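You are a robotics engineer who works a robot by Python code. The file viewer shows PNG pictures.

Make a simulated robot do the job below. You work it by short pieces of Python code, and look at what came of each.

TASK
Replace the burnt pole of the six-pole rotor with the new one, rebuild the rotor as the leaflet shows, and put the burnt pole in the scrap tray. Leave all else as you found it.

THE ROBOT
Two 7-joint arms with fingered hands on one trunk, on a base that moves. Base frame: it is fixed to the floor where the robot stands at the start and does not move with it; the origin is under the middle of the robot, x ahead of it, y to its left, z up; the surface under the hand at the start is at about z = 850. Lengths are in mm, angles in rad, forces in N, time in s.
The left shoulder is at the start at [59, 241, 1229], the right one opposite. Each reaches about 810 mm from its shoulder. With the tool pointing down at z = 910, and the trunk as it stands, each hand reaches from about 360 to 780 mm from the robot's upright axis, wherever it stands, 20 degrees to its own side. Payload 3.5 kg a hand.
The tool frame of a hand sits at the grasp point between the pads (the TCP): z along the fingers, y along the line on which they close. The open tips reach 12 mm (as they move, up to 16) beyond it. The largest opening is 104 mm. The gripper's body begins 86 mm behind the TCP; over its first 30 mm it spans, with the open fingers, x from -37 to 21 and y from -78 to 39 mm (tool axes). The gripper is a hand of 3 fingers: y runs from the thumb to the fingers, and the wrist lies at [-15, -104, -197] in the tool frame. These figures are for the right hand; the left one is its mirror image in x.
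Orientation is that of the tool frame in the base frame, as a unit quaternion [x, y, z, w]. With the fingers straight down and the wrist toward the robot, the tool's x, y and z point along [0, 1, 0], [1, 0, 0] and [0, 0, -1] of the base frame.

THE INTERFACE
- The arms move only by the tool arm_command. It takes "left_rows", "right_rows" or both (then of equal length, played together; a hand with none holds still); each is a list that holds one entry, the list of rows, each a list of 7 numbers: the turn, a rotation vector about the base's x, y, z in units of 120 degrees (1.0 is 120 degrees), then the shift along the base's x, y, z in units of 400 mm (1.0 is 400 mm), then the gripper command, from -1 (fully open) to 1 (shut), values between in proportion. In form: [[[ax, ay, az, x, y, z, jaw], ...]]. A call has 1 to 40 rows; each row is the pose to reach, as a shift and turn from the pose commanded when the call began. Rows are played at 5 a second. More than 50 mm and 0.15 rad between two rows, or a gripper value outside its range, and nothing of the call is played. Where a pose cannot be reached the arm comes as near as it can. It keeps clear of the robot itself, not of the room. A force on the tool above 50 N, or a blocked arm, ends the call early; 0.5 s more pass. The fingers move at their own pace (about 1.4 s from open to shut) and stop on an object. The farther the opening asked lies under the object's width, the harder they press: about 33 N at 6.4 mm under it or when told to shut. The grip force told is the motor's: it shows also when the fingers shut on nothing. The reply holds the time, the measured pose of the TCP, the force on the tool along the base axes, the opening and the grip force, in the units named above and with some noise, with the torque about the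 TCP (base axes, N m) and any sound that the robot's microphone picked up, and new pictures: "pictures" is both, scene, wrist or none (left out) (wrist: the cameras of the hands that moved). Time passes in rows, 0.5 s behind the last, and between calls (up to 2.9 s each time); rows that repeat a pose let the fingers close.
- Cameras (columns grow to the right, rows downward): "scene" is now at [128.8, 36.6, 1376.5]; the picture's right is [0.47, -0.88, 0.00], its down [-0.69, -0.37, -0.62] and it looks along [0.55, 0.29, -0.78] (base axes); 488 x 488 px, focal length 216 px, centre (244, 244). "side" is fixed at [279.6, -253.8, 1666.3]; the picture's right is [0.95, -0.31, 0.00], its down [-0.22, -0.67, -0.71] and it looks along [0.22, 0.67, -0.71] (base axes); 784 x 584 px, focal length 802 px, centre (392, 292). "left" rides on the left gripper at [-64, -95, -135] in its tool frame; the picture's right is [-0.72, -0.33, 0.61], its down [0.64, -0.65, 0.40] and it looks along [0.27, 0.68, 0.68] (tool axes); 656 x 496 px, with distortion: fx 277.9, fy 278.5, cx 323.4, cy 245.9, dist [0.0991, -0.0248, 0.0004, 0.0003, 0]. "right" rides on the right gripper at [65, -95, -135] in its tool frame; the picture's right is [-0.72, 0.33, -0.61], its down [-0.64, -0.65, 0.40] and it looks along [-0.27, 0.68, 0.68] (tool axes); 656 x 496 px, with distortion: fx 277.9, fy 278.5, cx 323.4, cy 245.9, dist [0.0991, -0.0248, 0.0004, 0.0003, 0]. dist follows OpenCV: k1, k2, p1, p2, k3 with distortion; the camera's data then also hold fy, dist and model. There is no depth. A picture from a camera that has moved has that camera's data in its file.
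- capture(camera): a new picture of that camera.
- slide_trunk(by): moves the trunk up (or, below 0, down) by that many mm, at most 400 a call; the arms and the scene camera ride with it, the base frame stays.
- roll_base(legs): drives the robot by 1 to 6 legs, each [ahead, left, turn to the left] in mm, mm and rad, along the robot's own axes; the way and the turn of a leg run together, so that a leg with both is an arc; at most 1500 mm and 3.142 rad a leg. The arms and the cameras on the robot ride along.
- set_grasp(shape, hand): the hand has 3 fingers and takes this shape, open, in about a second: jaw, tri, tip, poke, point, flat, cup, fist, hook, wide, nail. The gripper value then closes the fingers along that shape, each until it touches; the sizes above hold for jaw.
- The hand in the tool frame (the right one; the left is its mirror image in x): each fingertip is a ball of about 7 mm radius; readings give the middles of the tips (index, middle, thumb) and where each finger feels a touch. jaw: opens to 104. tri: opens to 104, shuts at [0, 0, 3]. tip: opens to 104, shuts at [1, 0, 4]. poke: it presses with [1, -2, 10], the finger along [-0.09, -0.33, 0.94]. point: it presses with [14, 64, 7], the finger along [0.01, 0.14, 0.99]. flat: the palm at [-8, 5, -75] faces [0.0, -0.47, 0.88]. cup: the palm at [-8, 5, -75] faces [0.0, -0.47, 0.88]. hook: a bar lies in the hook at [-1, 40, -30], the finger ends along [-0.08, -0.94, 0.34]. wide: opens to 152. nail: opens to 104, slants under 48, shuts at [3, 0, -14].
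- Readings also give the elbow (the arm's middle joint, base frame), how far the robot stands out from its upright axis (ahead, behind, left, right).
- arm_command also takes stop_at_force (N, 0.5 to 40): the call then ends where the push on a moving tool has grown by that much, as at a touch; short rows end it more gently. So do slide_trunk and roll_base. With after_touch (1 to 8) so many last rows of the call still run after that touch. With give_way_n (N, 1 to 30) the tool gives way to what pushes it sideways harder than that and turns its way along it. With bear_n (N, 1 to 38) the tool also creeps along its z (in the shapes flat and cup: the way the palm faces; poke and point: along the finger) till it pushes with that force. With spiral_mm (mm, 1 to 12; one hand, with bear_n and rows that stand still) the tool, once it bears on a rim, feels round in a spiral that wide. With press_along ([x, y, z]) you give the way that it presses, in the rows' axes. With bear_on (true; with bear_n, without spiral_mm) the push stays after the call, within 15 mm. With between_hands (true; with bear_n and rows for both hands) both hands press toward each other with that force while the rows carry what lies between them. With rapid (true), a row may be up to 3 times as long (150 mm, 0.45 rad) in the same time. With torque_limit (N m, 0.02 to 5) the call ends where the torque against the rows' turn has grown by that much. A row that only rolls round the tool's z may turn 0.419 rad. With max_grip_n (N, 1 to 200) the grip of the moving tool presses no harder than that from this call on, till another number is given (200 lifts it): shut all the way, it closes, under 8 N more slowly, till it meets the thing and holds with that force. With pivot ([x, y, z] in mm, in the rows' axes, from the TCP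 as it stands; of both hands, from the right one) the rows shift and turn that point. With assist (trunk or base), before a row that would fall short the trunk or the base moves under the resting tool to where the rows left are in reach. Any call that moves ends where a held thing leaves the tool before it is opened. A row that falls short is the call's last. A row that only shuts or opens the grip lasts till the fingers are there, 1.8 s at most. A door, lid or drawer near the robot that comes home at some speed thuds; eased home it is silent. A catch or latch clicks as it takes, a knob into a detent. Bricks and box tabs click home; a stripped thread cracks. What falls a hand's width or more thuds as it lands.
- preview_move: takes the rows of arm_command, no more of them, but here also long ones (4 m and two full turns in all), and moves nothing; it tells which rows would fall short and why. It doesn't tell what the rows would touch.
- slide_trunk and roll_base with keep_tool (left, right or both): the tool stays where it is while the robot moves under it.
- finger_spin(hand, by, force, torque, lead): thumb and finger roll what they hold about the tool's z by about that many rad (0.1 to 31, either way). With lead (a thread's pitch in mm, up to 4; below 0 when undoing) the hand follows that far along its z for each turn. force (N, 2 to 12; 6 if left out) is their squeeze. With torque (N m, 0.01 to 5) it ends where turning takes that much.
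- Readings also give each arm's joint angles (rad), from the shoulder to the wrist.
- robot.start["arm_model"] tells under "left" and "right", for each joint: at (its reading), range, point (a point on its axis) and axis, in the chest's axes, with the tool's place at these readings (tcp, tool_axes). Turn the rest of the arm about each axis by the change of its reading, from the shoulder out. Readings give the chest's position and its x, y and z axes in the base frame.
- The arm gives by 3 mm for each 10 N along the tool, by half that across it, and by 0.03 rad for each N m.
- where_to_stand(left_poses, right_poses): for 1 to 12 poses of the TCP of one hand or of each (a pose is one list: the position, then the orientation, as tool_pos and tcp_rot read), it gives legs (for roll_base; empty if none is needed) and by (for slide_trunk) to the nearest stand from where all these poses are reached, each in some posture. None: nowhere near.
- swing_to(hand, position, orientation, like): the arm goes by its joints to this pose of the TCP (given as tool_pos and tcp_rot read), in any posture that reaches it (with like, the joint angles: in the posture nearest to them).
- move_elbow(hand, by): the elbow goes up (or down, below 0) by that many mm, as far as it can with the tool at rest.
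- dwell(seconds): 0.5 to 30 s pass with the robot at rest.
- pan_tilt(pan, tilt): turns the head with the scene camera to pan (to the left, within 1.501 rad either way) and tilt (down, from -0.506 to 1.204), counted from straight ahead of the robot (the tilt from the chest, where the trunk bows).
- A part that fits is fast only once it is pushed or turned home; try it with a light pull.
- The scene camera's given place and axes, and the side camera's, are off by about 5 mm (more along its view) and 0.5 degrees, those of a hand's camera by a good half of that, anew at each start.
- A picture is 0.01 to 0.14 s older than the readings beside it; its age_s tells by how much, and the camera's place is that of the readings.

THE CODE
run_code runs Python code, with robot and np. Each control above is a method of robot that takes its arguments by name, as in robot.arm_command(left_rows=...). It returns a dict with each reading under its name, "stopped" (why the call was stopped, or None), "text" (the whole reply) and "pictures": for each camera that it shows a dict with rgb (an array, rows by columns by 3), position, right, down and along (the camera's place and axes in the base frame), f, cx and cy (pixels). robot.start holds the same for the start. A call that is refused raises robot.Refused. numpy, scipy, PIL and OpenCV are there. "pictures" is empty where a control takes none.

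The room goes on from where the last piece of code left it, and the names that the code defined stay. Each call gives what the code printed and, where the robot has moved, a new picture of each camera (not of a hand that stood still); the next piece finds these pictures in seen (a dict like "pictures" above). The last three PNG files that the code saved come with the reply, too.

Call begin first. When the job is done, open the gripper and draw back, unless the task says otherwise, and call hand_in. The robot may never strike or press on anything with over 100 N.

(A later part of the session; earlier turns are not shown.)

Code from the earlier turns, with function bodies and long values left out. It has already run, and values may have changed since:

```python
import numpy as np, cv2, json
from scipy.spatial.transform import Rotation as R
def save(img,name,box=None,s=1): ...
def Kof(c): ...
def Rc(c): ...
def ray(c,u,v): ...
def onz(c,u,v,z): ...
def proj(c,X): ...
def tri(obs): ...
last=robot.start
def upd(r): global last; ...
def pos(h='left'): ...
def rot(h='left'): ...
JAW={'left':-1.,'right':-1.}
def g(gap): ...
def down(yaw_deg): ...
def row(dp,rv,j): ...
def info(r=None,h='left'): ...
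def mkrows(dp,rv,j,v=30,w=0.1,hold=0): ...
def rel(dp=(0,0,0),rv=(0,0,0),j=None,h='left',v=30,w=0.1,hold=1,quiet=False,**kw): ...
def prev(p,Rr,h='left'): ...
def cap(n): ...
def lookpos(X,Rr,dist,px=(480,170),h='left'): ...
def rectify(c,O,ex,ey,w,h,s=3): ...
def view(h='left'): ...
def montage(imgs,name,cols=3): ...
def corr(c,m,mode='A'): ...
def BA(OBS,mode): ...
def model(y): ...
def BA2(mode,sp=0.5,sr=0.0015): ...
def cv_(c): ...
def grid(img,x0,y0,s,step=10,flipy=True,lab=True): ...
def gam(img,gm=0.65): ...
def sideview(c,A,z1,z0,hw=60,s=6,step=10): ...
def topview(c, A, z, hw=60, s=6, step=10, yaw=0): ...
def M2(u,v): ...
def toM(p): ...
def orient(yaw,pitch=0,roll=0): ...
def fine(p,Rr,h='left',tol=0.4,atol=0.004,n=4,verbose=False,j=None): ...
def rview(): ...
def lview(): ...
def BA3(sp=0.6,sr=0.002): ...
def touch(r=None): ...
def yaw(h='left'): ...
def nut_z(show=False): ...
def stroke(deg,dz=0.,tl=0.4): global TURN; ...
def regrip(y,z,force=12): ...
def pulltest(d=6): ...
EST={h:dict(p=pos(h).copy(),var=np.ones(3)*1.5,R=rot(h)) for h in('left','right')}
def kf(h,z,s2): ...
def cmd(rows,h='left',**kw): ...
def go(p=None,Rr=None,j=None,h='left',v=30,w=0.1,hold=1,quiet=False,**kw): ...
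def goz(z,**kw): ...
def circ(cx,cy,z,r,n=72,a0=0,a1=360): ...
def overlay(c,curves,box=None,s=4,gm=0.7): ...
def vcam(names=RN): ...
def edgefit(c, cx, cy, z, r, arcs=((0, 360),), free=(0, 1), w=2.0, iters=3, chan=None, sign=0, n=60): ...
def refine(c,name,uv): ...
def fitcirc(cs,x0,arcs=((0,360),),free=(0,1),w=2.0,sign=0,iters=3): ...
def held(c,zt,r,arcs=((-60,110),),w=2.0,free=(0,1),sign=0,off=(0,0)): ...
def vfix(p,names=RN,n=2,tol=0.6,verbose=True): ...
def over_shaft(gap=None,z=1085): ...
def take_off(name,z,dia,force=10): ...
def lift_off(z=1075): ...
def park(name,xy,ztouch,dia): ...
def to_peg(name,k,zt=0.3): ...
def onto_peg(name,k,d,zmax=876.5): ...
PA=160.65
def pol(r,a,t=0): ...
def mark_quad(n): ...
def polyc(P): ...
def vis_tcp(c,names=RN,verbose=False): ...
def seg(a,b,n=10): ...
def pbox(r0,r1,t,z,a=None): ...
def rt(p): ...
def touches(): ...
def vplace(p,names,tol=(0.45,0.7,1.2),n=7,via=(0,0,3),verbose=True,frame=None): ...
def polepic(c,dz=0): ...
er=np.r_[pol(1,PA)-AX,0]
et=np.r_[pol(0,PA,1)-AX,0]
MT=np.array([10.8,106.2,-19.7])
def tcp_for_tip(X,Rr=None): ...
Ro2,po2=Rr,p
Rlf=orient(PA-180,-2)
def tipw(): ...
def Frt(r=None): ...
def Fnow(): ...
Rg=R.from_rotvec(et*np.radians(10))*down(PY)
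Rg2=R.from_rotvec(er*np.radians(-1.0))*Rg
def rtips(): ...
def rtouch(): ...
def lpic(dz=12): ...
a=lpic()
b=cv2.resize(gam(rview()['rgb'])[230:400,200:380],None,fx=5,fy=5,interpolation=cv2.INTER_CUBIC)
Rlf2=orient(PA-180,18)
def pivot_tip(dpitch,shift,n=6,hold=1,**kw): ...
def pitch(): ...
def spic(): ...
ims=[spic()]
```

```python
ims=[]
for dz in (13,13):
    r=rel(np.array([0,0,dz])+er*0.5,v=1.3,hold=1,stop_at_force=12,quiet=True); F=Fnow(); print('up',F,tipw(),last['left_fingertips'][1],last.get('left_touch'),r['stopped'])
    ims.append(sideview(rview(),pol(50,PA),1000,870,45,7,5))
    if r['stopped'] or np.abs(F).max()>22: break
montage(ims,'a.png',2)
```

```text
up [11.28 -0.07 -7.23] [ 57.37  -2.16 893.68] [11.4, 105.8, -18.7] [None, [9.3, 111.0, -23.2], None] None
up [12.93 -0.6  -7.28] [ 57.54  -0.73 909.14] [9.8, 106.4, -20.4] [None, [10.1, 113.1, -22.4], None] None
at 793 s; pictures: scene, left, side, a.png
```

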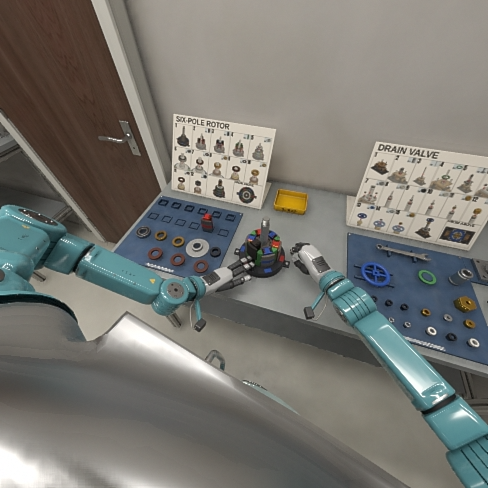

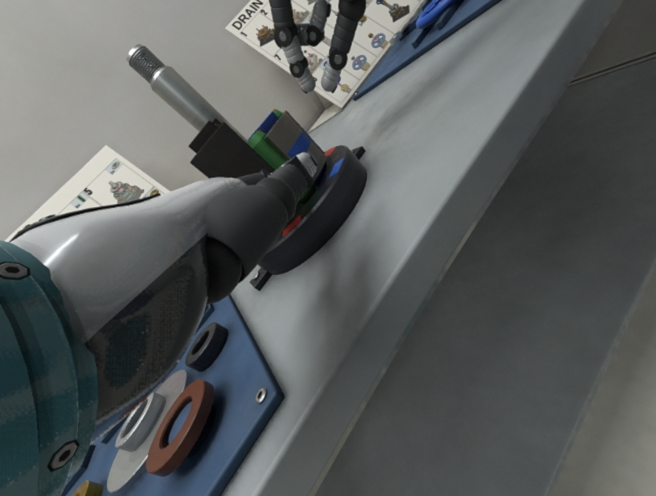

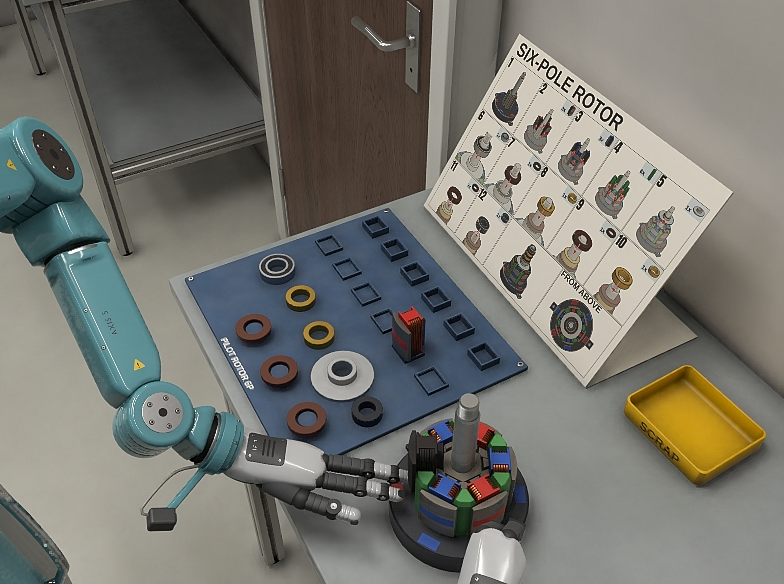

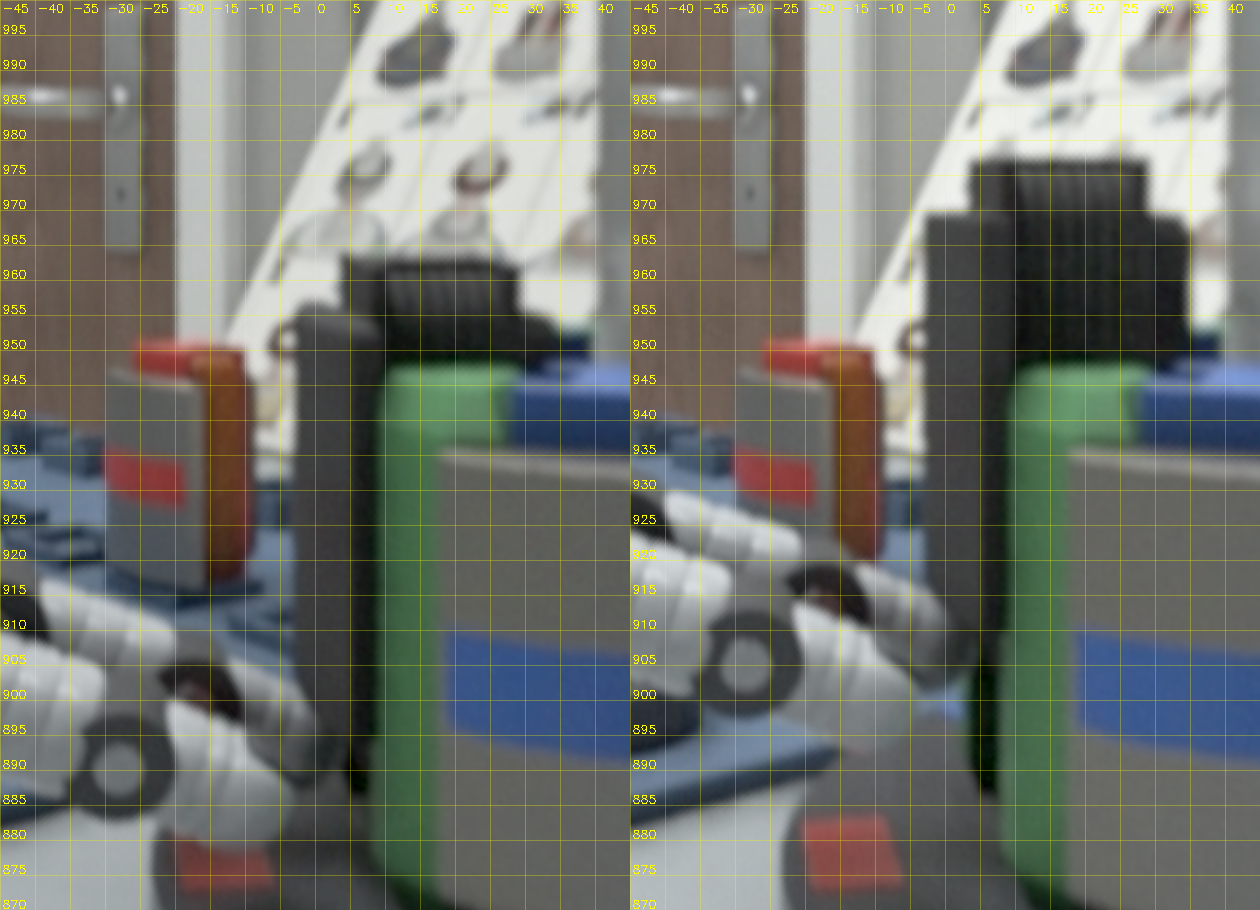

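```python
print(pos('left'),pos('right'),EST, JAW)
print(Rg, Rg2)
```

```text
[362.8 216.  853.9] [505.7  72.2 937.4] {'left': {'p': array([363.68, 215.76, 857.93]), 'var': array([1.68, 1.68, 1.68]), 'R': Rotation.from_matrix(array([[ 0.33,  0.88,  0.34],
                            [ 0.94, -0.31, -0.12],
                            [ 0.  ,  0.36, -0.93]]))}, 'right': {'p': array([504.88,  71.56, 936.8 ]), 'var': array([0.58, 0.58, 0.58]), 'R': Rotation.from_matrix(array([[-0.77,  0.48,  0.43],
                            [ 0.64,  0.57,  0.51],
                            [-0.  ,  0.67, -0.74]]))}} {'left': -1.0, 'right': 0.9038461538461539}
Rotation.from_matrix(array([[-0.93,  0.33,  0.16],
                            [ 0.33,  0.94, -0.06],
                            [-0.17, -0.  , -0.98]])) Rotation.from_matrix(array([[-0.93,  0.33,  0.17],
                            [ 0.33,  0.94, -0.04],
                            [-0.17,  0.02, -0.98]]))
at 793 s; pictures: none, as the robot has not moved
```

```python
c=robot.capture(camera='side')['pictures']['side']; save(c,'side.png',s=2)
save(spic(),'sp.png')
c=robot.capture(camera='scene')['pictures']['scene']; save(c,'scene.png',s=2)
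print(Fnow(), tipw())
```

```text
[12.5  -0.33 -7.71] [ 57.29  -1.8  908.58]
at 793 s; pictures: scene, side, side.png, sp.png, scene.png
```

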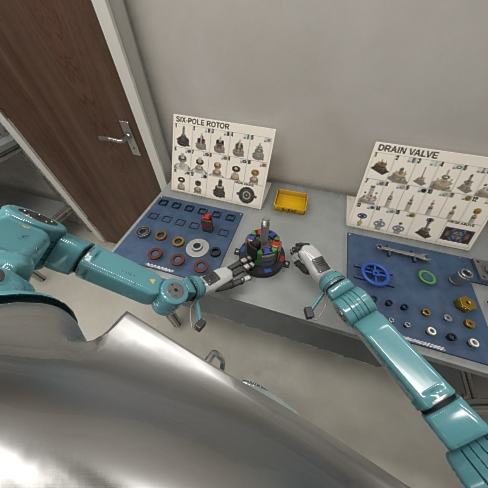

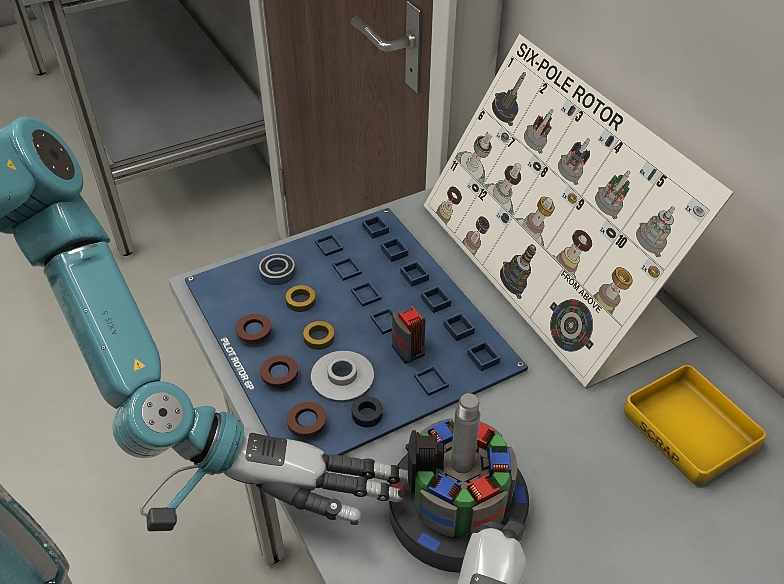

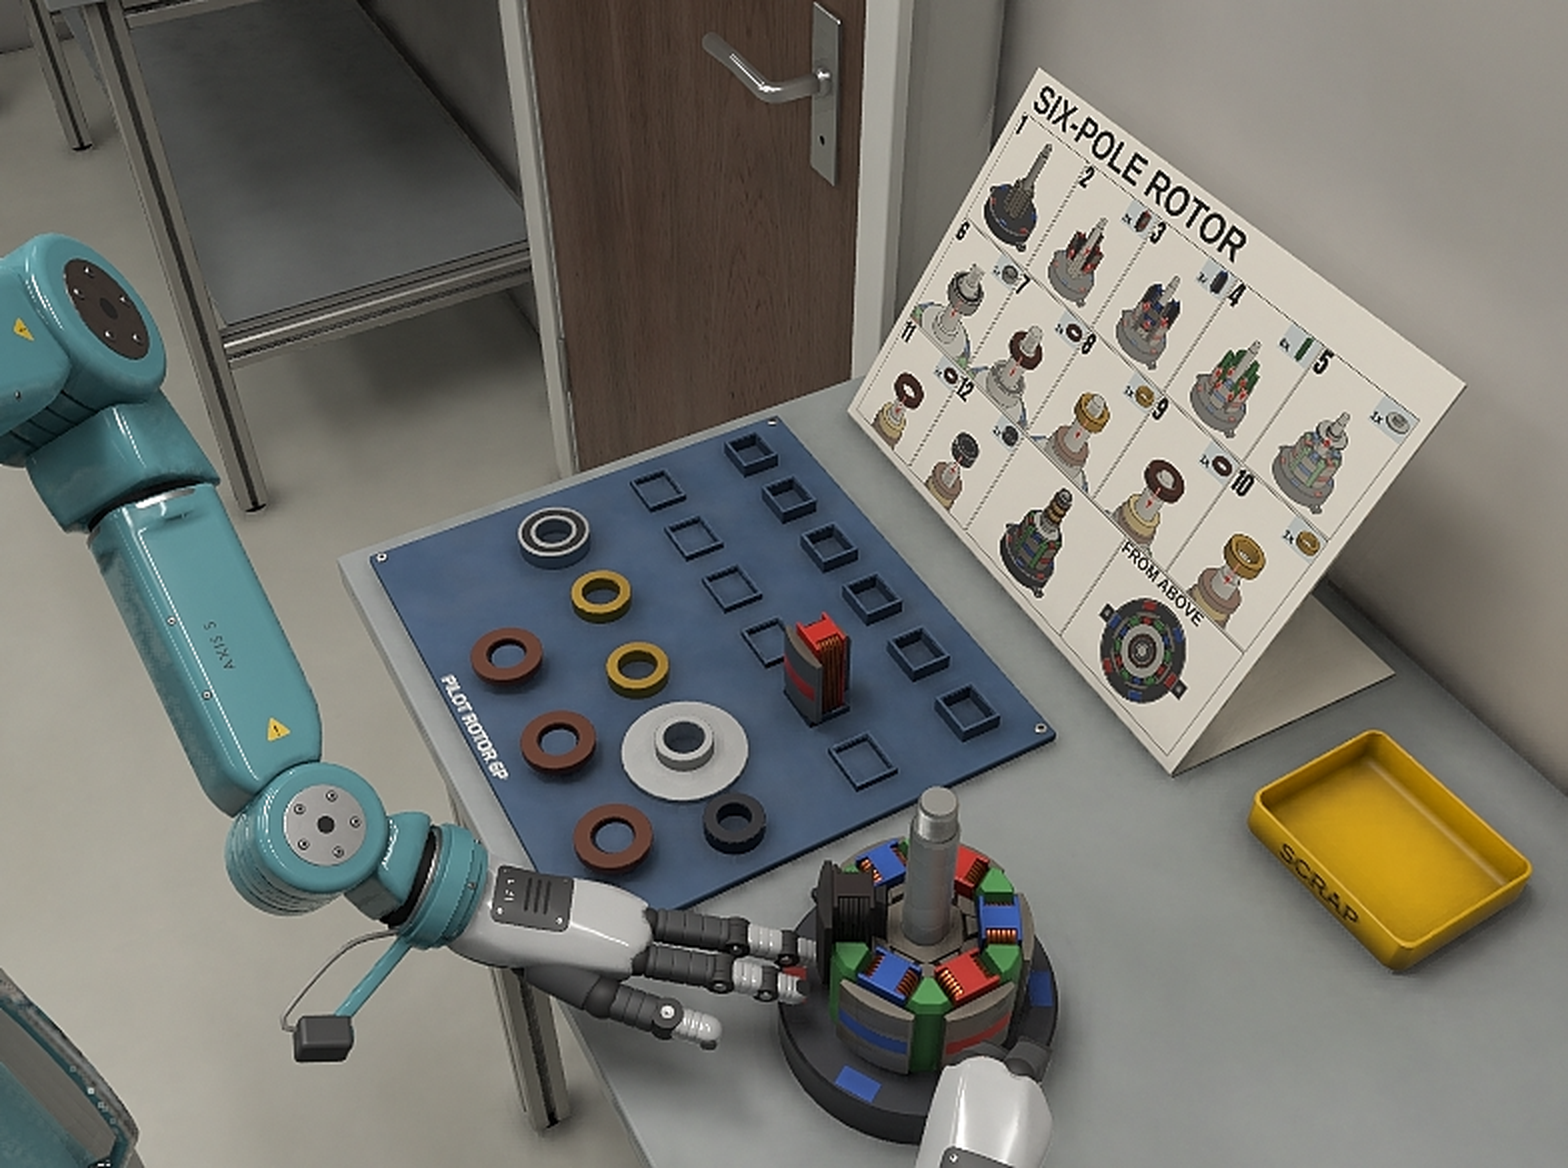

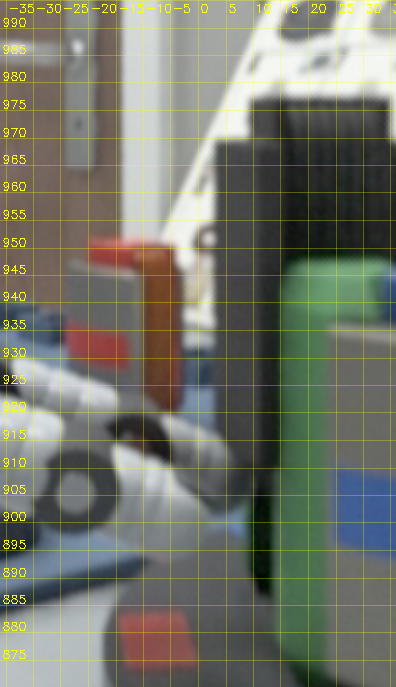

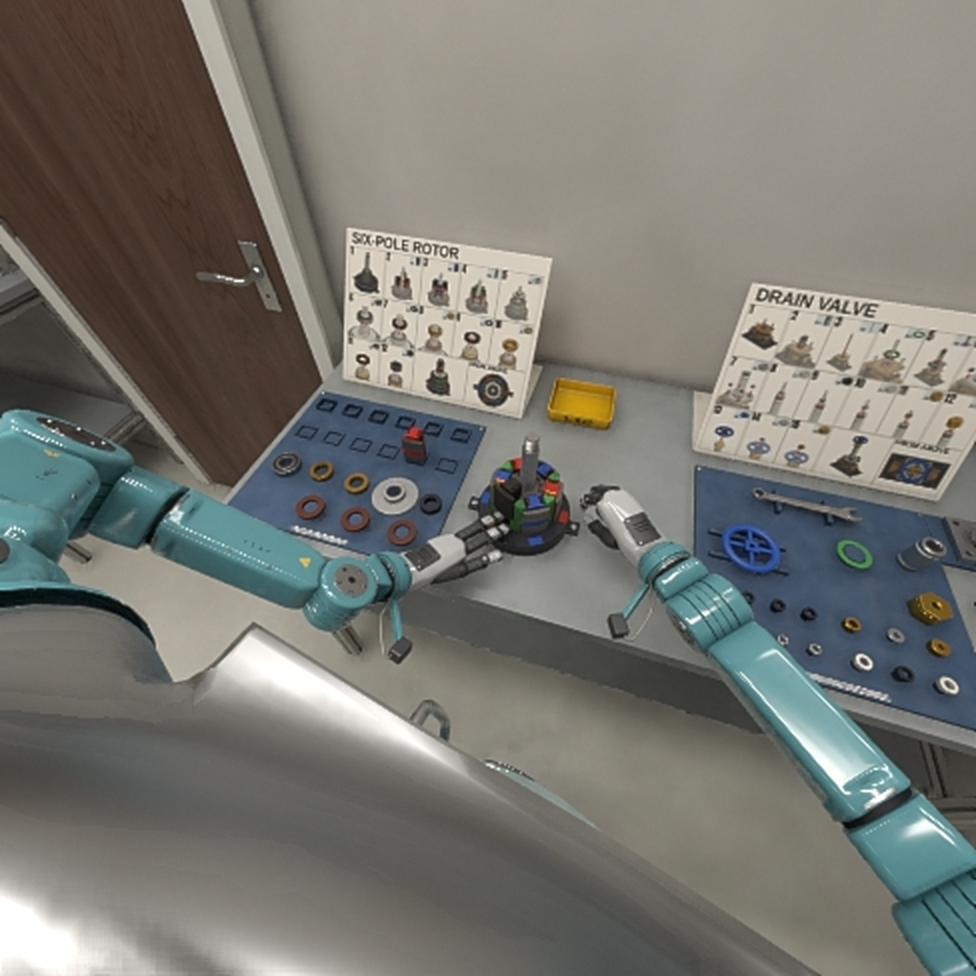

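```python
go(pos('right')+[25,-45,70],None,h='right')
go((520,40,1100),Rg,h='right')
go(np.r_[pol(42,PA),1095],Rg,h='right',j=g(42))
print(Fnow(),tipw()); print(last['right_joints'] if 'right_joints' in last else [k for k in last])
go(np.r_[pol(40,PA),1010],Rg2,h='right',j=g(42),v=15,stop_at_force=4)
upd(robot.dwell(seconds=0.5)); rtouch()
c=rview()
save(overlay(c,[pbox(26.5,47.5,13.3,977)],s=4,box=(200,60,480,330)),'r.png')
```

```text
t=795.0 right pos [ 530.5   28.4 1008.5] yaw 49.9 z [0.431, 0.509, -0.746] F [-0.4, -0.4, -0.4] M [0.01, -0.01, -0.02] gap 5.5 grip 0.1 stop: None
!! estimate off [ 520.   40. 1100.] [ 522.9   38.3 1087.6]
t=797.4 right pos [ 522.9   38.3 1087.6] yaw 68.3 z [0.19, 0.02, -0.982] F [0.1, 0.8, -0.3] M [0.01, 0.02, -0.01] gap 5.5 grip 0.0 stop: None
t=799.3 right pos [ 468.4  188.4 1095.7] yaw 68.3 z [0.192, 0.019, -0.981] F [-0.4, 0.0, -0.3] M [-0.01, 0.03, 0.04] gap 40.5 grip 0.1 stop: None
[11.43  0.1  -6.04] [ 57.34  -1.29 908.7 ]
['stopped', 'text', 't', 'left_tool_pos', 'left_tcp_rot', 'left_force', 'left_mean force', 'left_moment', 'left_finger_gap', 'left_grip_force', 'left_shape', 'left_fingertips', 'left_touch', 'left_joint angles', 'left_elbow', 'right_tool_pos', 'right_tcp_rot', 'right_force', 'right_mean force', 'right_moment', 'right_finger_gap', 'right_grip_force', 'right_shape', 'right_fingertips', 'right_joint angles', 'right_elbow', 'trunk travel left (down, up)', 'robot x, y, heading', 'stands out', 'chest position', 'chest axes', 'head pan, tilt', 'pictures']
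t=803.9 right pos [ 470.1  188.7 1011. ] yaw 69.0 z [0.191, 0.023, -0.981] F [0.3, 0.5, 0.3] M [0.02, 0.05, 0.02] gap 40.5 grip 0.0 stop: None
   tips [[38.4, -27.9, 1009.4], [39.1, 8.8, 1058.4], [39.6, 29.0, 1004.7]] touch [] Fr [0.01, -0.59, 0.15] Fl [10.76  0.07 -5.73]
at 804 s; pictures: scene, right, side, r.png
```

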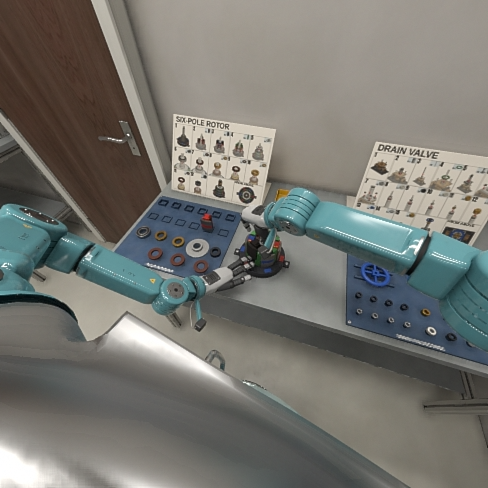

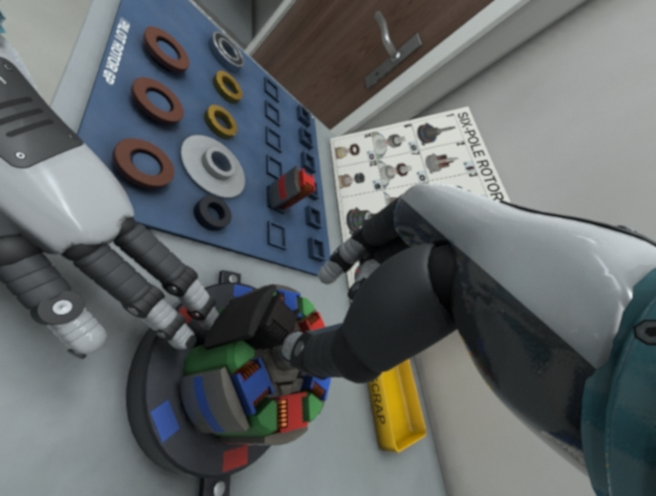

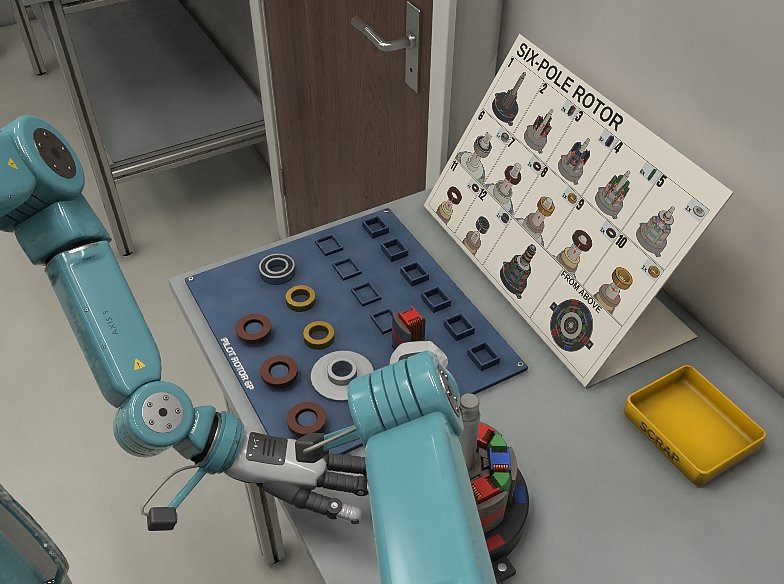

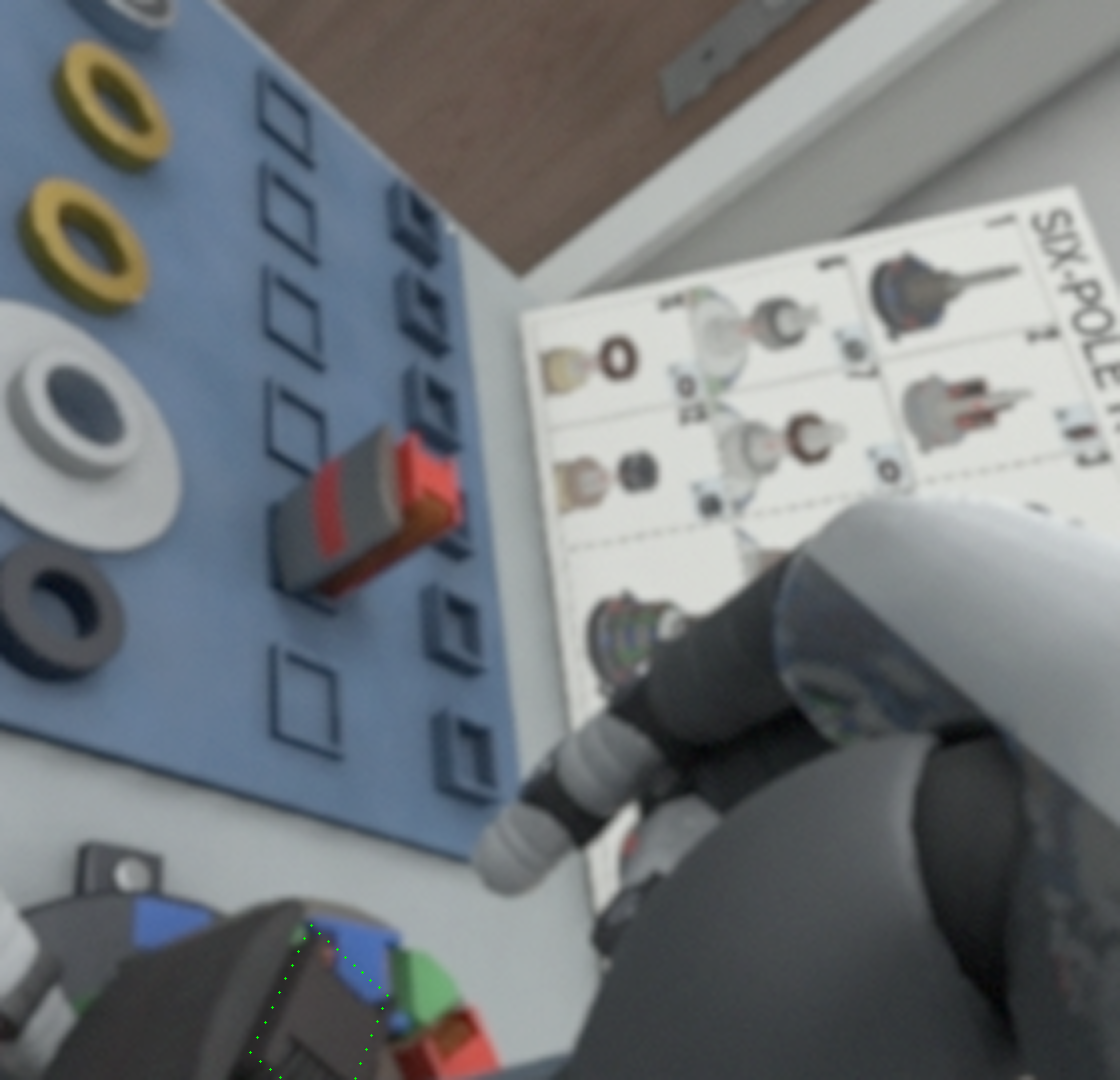

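```python
im0=overlay(c,[pbox(26.5,47.5,13.3,977)],s=5,box=(200,250,360,400))
go(np.r_[pol(38,PA),985],Rg2,h='right',v=10,stop_at_force=4)
upd(robot.dwell(seconds=0.5)); rtouch(); print(last['right_joint angles'])
c=rview()
im1=overlay(c,[pbox(26.5,47.5,13.3,977)],s=5,box=(200,220,360,370))
im2=lpic(27)
montage([im0,im1,im2],'r.png',2)
```

```text
t=805.9 right pos [472.3 187.3 984.8] yaw 69.4 z [0.189, 0.004, -0.982] F [0.2, 0.5, 0.4] M [0.0, 0.01, -0.01] gap 40.5 grip 0.0 stop: None
   tips [[36.4, -27.3, 982.8], [37.3, 8.3, 1032.6], [37.2, 29.7, 979.3]] touch [] Fr [-0.01, 0.11, 0.01] Fl [11.62 -0.16 -5.33]
[1.344, -0.129, -1.716, 1.162, -2.14, 0.691, -2.876]
at 806 s; pictures: scene, right, side, r.png
```

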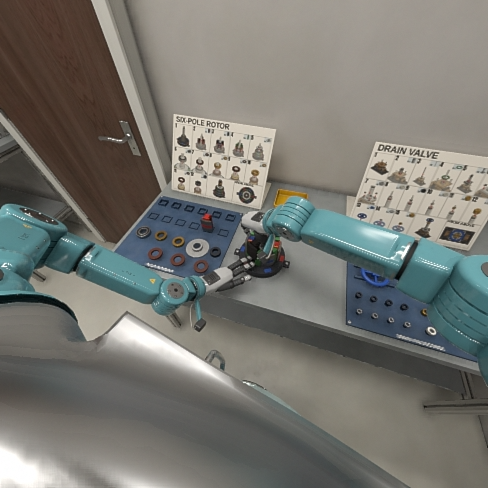

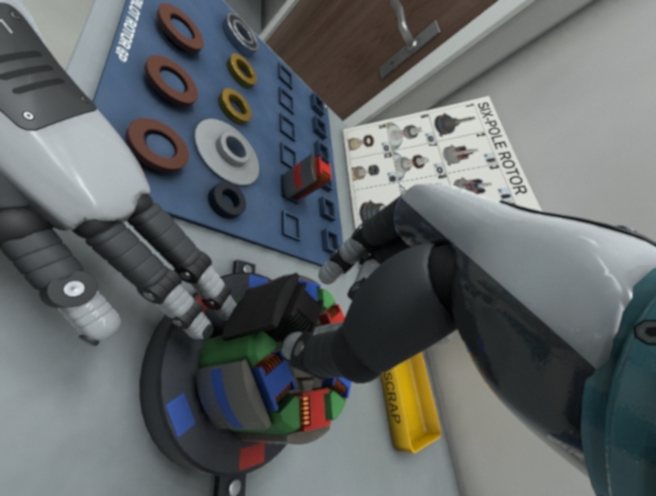

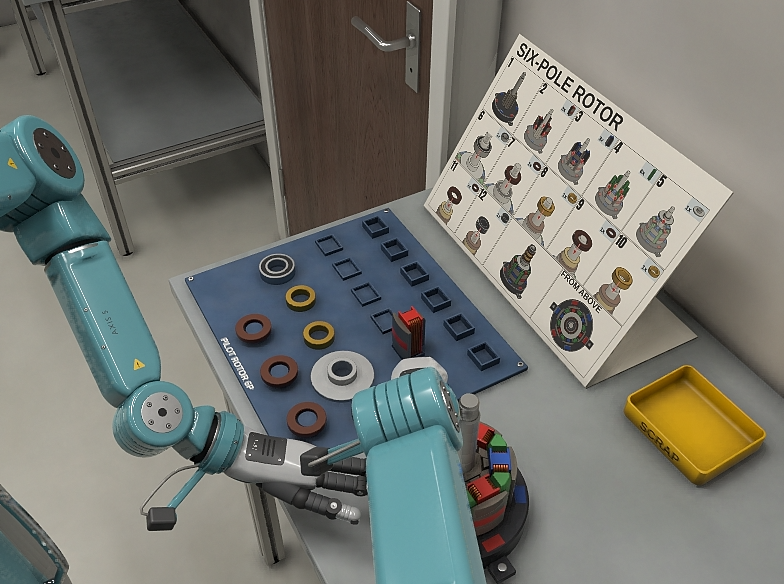

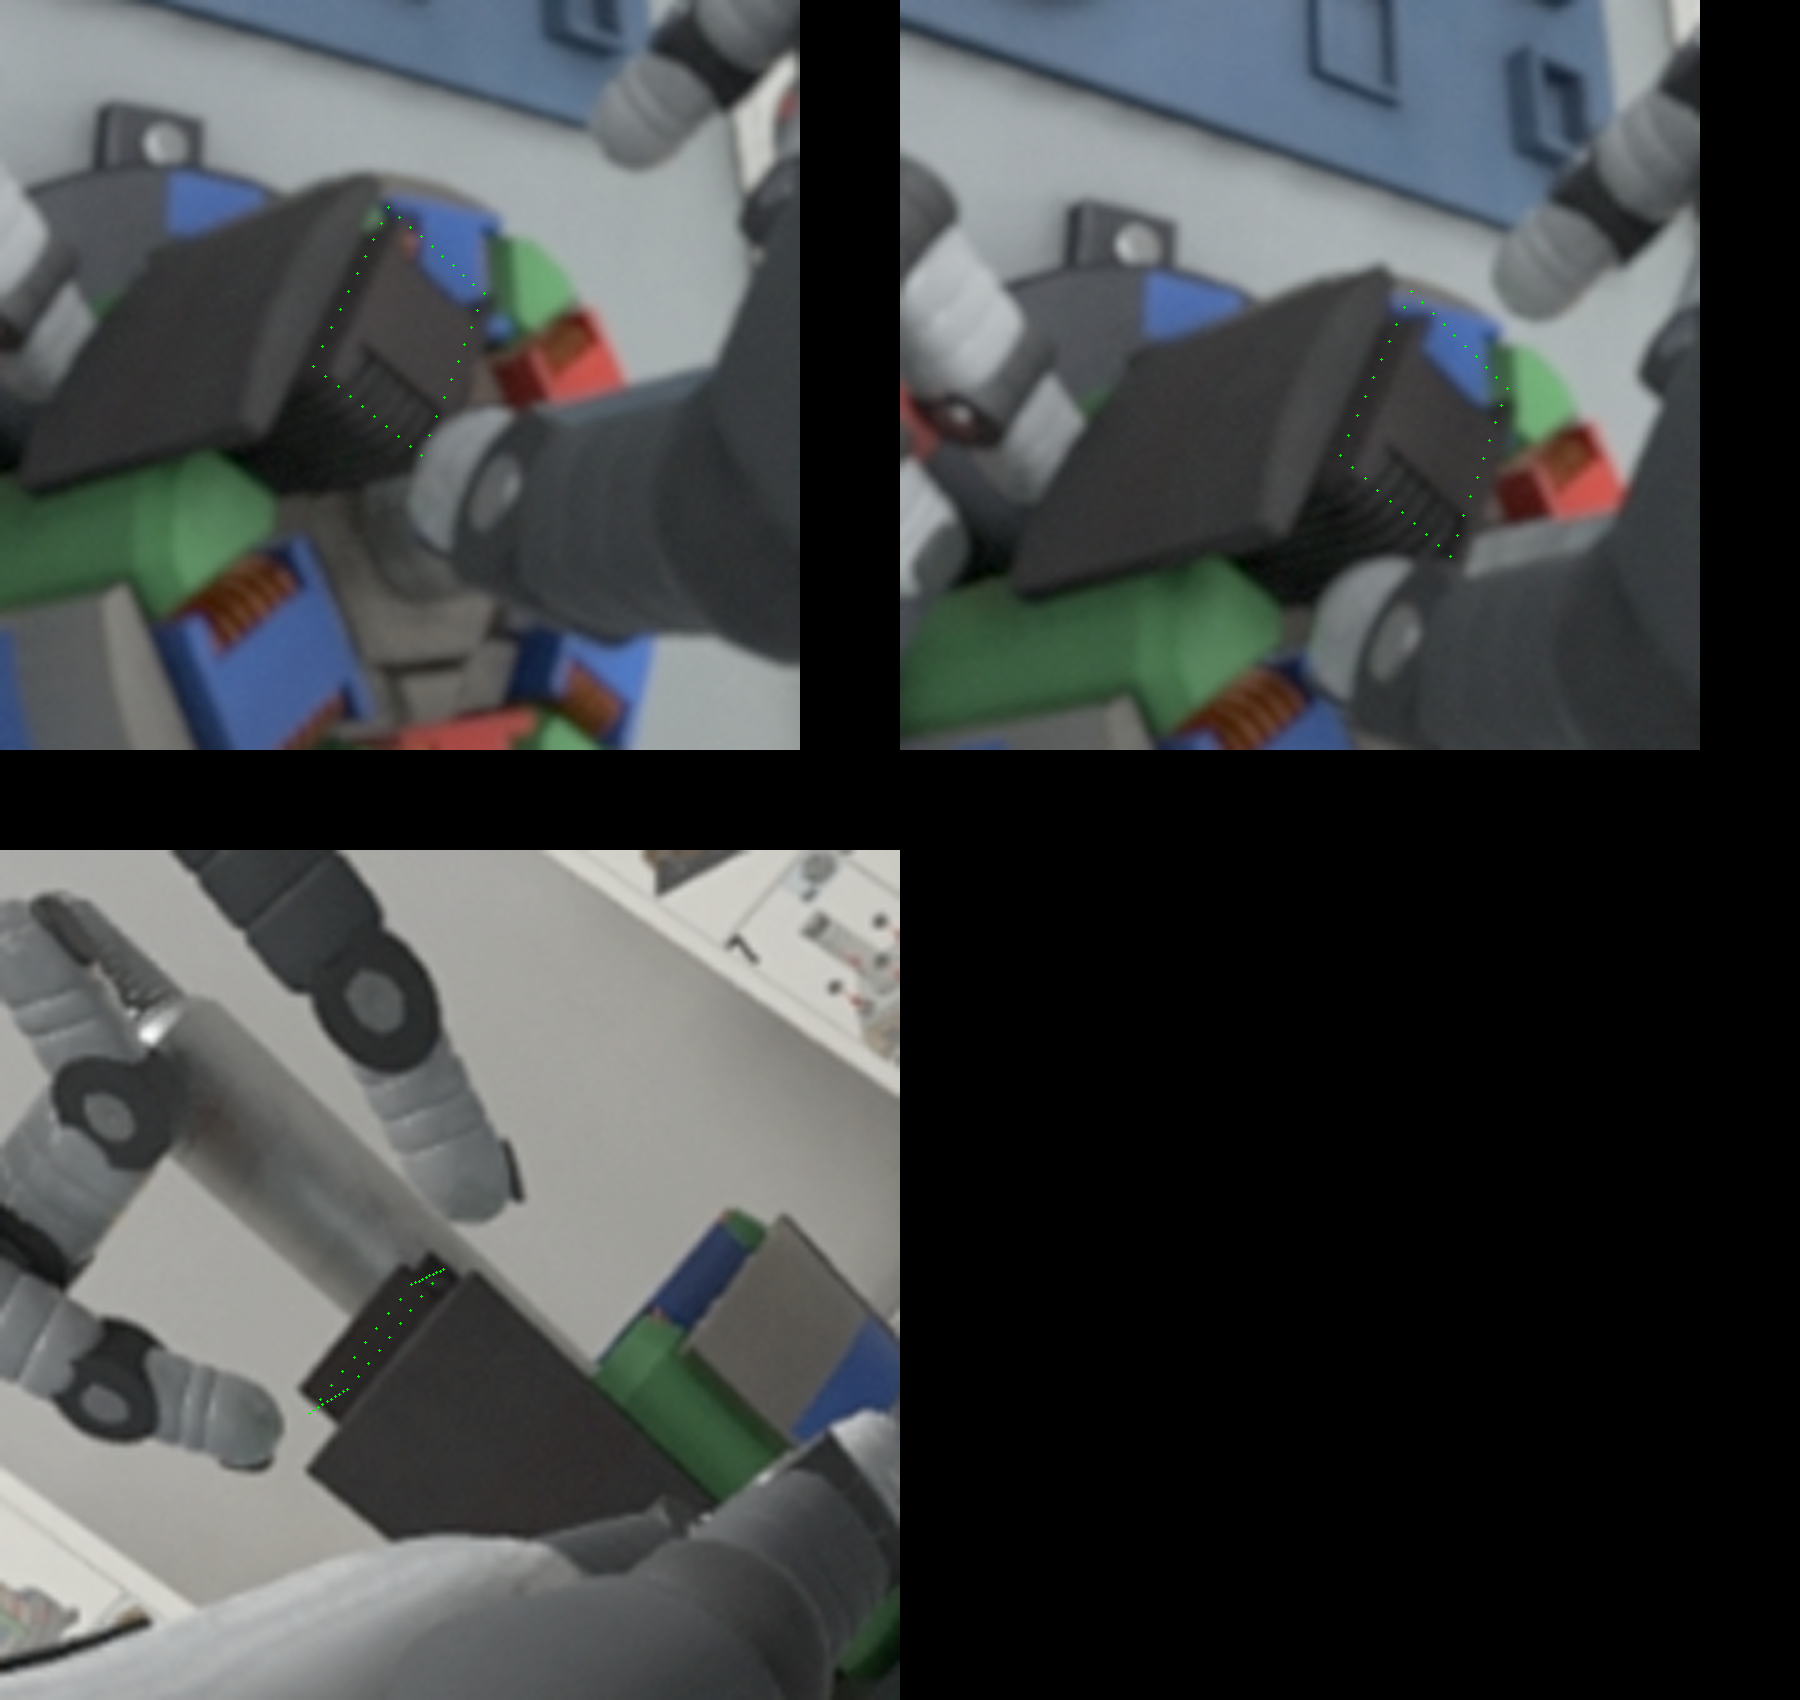

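```python
print(robot.start['arm_model']['right'])
print(prev(np.r_[pol(39,PA),969],Rg2,'right'))
go(np.r_[pol(39,PA,-0.7),969],Rg2,h='right',v=6,stop_at_force=3)
upd(robot.dwell(seconds=0.5)); rtouch(); print(last['right_joint angles']); info(h='right')
c=rview()
im1=overlay(c,[pbox(26.5,47.5,13.3,977)],s=5,box=(220,220,380,370))
im2=lpic(27)
montage([im1,im2],'r.png',2)
```

```text
{'at': [1.54287, 0.11606, -1.20061, 1.50273, -2.37016, 1.70379, -1.9628], 'range': [[-1.15192, 2.96706], [-0.40143, 2.56563], [-2.56563, 2.56563], [0.03491, 2.51327], [-2.86234, 2.86234], [-2.00713, 2.00713], [-3.00197, 3.00197]], 'point': [[20.0, -173.5, 0.0], [20.0, -240.5, 0.0], [109.8, -251.0, -2.5], [322.8, -248.9, 1.9], [367.6, -172.4, 32.1], [402.7, 1.0, 99.5], [440.3, 1.0, 59.4]], 'axis': [[0.0, -1.0, 0.0], [-0.028, 0.0, -0.9996], [0.9929, -0.1159, -0.0278], [-0.0158, -0.3594, 0.933], [0.1854, 0.9159, 0.356], [-0.6737, 0.3822, -0.6326], [0.6845, 0.0, -0.729]], 'slides': [False, False, False, False, False, False, False], 'tcp': [527.8, 16.1, -85.3], 'tool_axes': [[0.0001, 1.0, 0.0], [0.9942, -0.0001, 0.108], [0.108, 0.0, -0.9942]]}
every row is in reach
right fingertips at the last pose, as now bent (base frame): [[480.0, 215.0, 967.0], [470.0, 184.0, 1018.0], [461.0, 161.0, 967.0]]
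t=807.5 right pos [472.6 188.8 969.8] yaw 69.8 z [0.187, -0.007, -0.982] F [0.3, -0.3, -0.1] M [0.03, 0.04, -0.03] gap 40.5 grip 0.1 stop: None
   tips [[36.9, -28.7, 967.4], [37.7, 6.3, 1017.6], [37.3, 28.4, 964.6]] touch [] Fr [-0.32, 0.17, -0.14] Fl [11.86 -0.2  -4.79]
[1.321, -0.154, -1.733, 1.107, -2.124, 0.667, -2.915]
t=808.0 right pos [472.5 188.7 969.8] yaw 69.7 z [0.188, -0.01, -0.982] F [0.0, 0.0, 0.0] M [0.01, 0.02, -0.01] gap 40.5 grip 0.1 stop: None
at 808 s; pictures: scene, right, side, r.png
```

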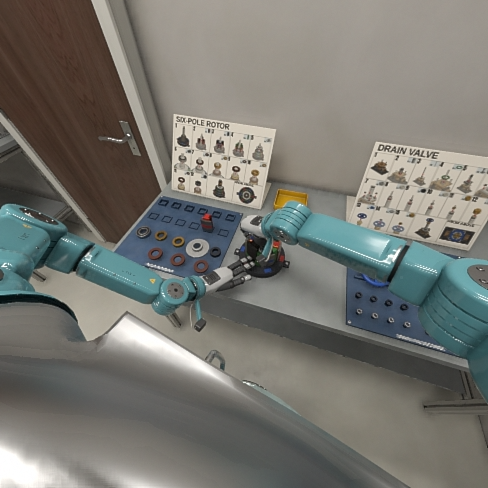

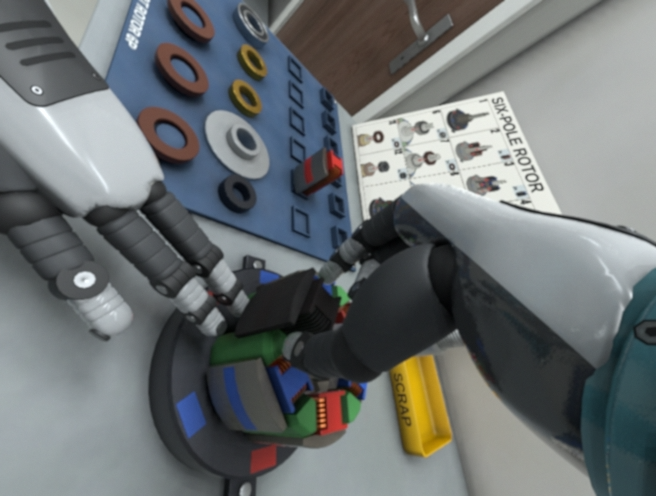

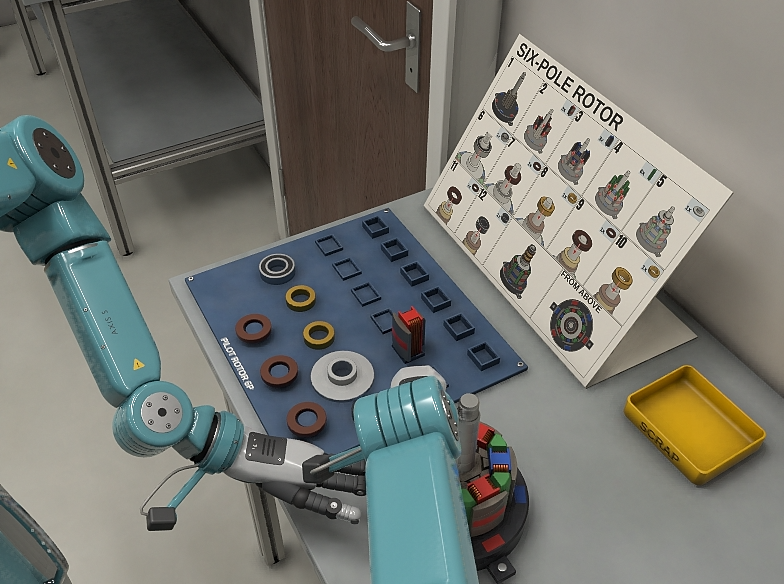

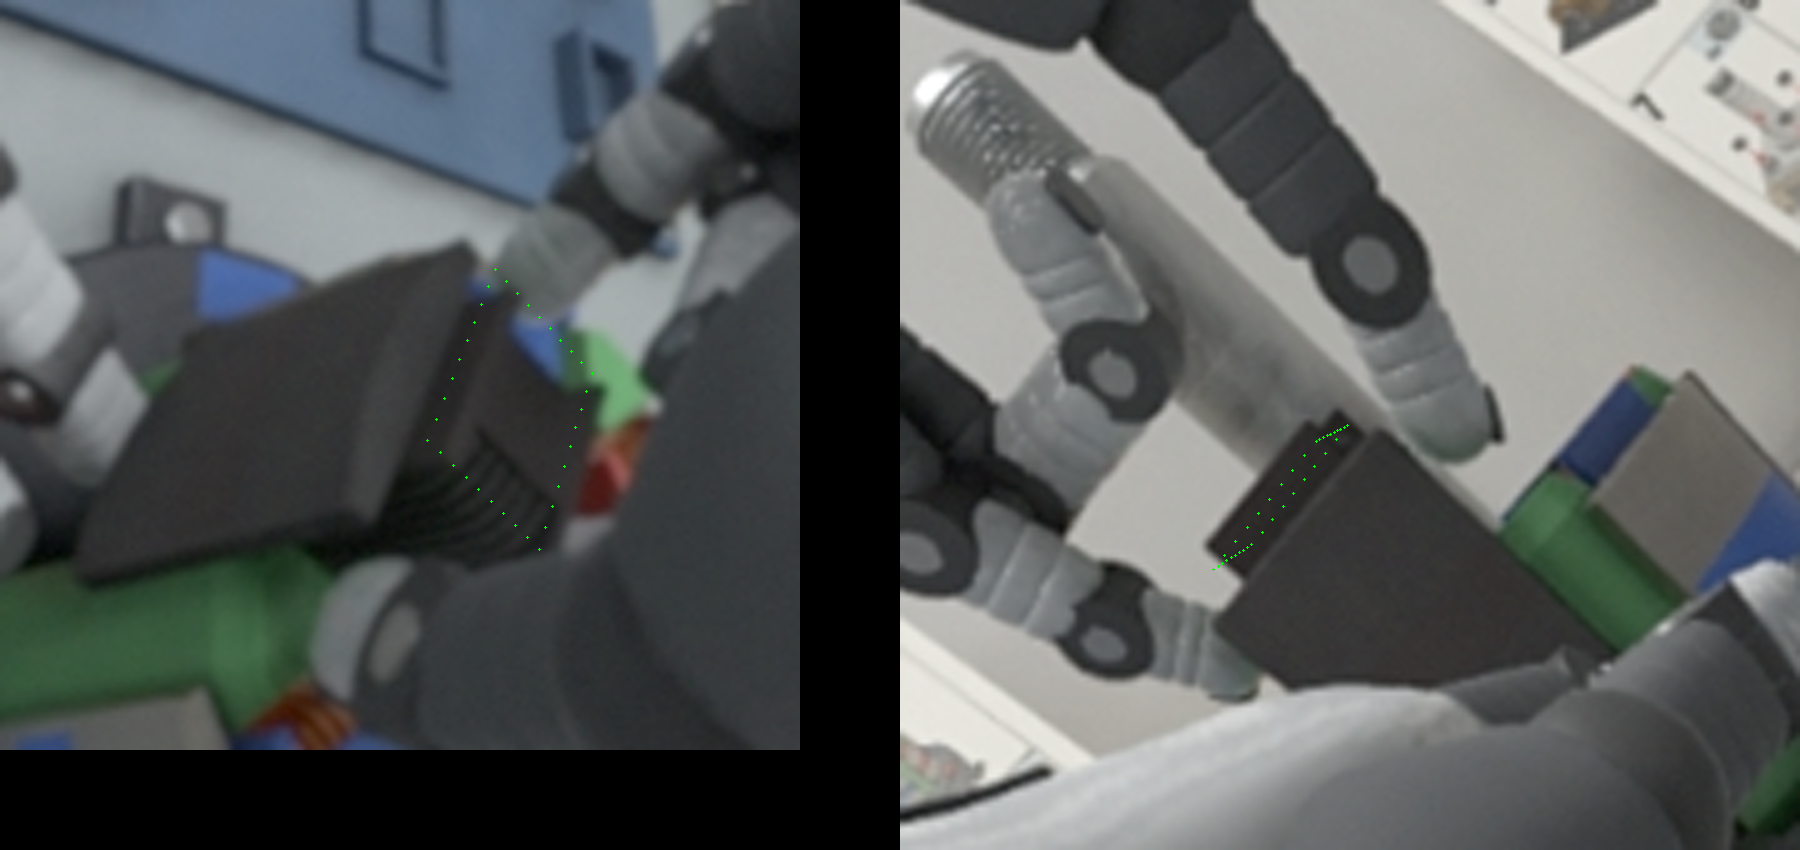

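```python
j=g(8)
r=cmd([row((0,0,0),(0,0,0),g(32)),row((0,0,0),(0,0,0),g(24)),row((0,0,0),(0,0,0),g(16))]+[row((0,0,0),(0,0,0),j)]*4,'right',max_grip_n=20)
upd(robot.dwell(seconds=0.5)); info(h='right'); rtouch()
c=rview()
im1=overlay(c,[pbox(26.5,47.5,13.3,977)],s=5,box=(220,220,380,370))
im2=lpic(27)
montage([im1,im2],'r.png',2)
```

```text
t=811.0 right pos [472.4 188.5 969.7] yaw 69.8 z [0.186, -0.011, -0.982] F [0.4, -1.5, 0.0] M [-0.02, -0.01, 0.01] gap 24.6 grip 19.6 stop: None
   tips [[37.6, -17.3, 967.4], [39.6, 5.2, 1028.4], [38.5, 17.6, 966.8]] touch [[37.6, -13.1, 967.6], None, [37.8, 13.5, 966.5]] Fr [0.11, -1.07, 0.4] Fl [10.85 -0.13 -5.69]
at 811 s; pictures: scene, right, side, r.png
```

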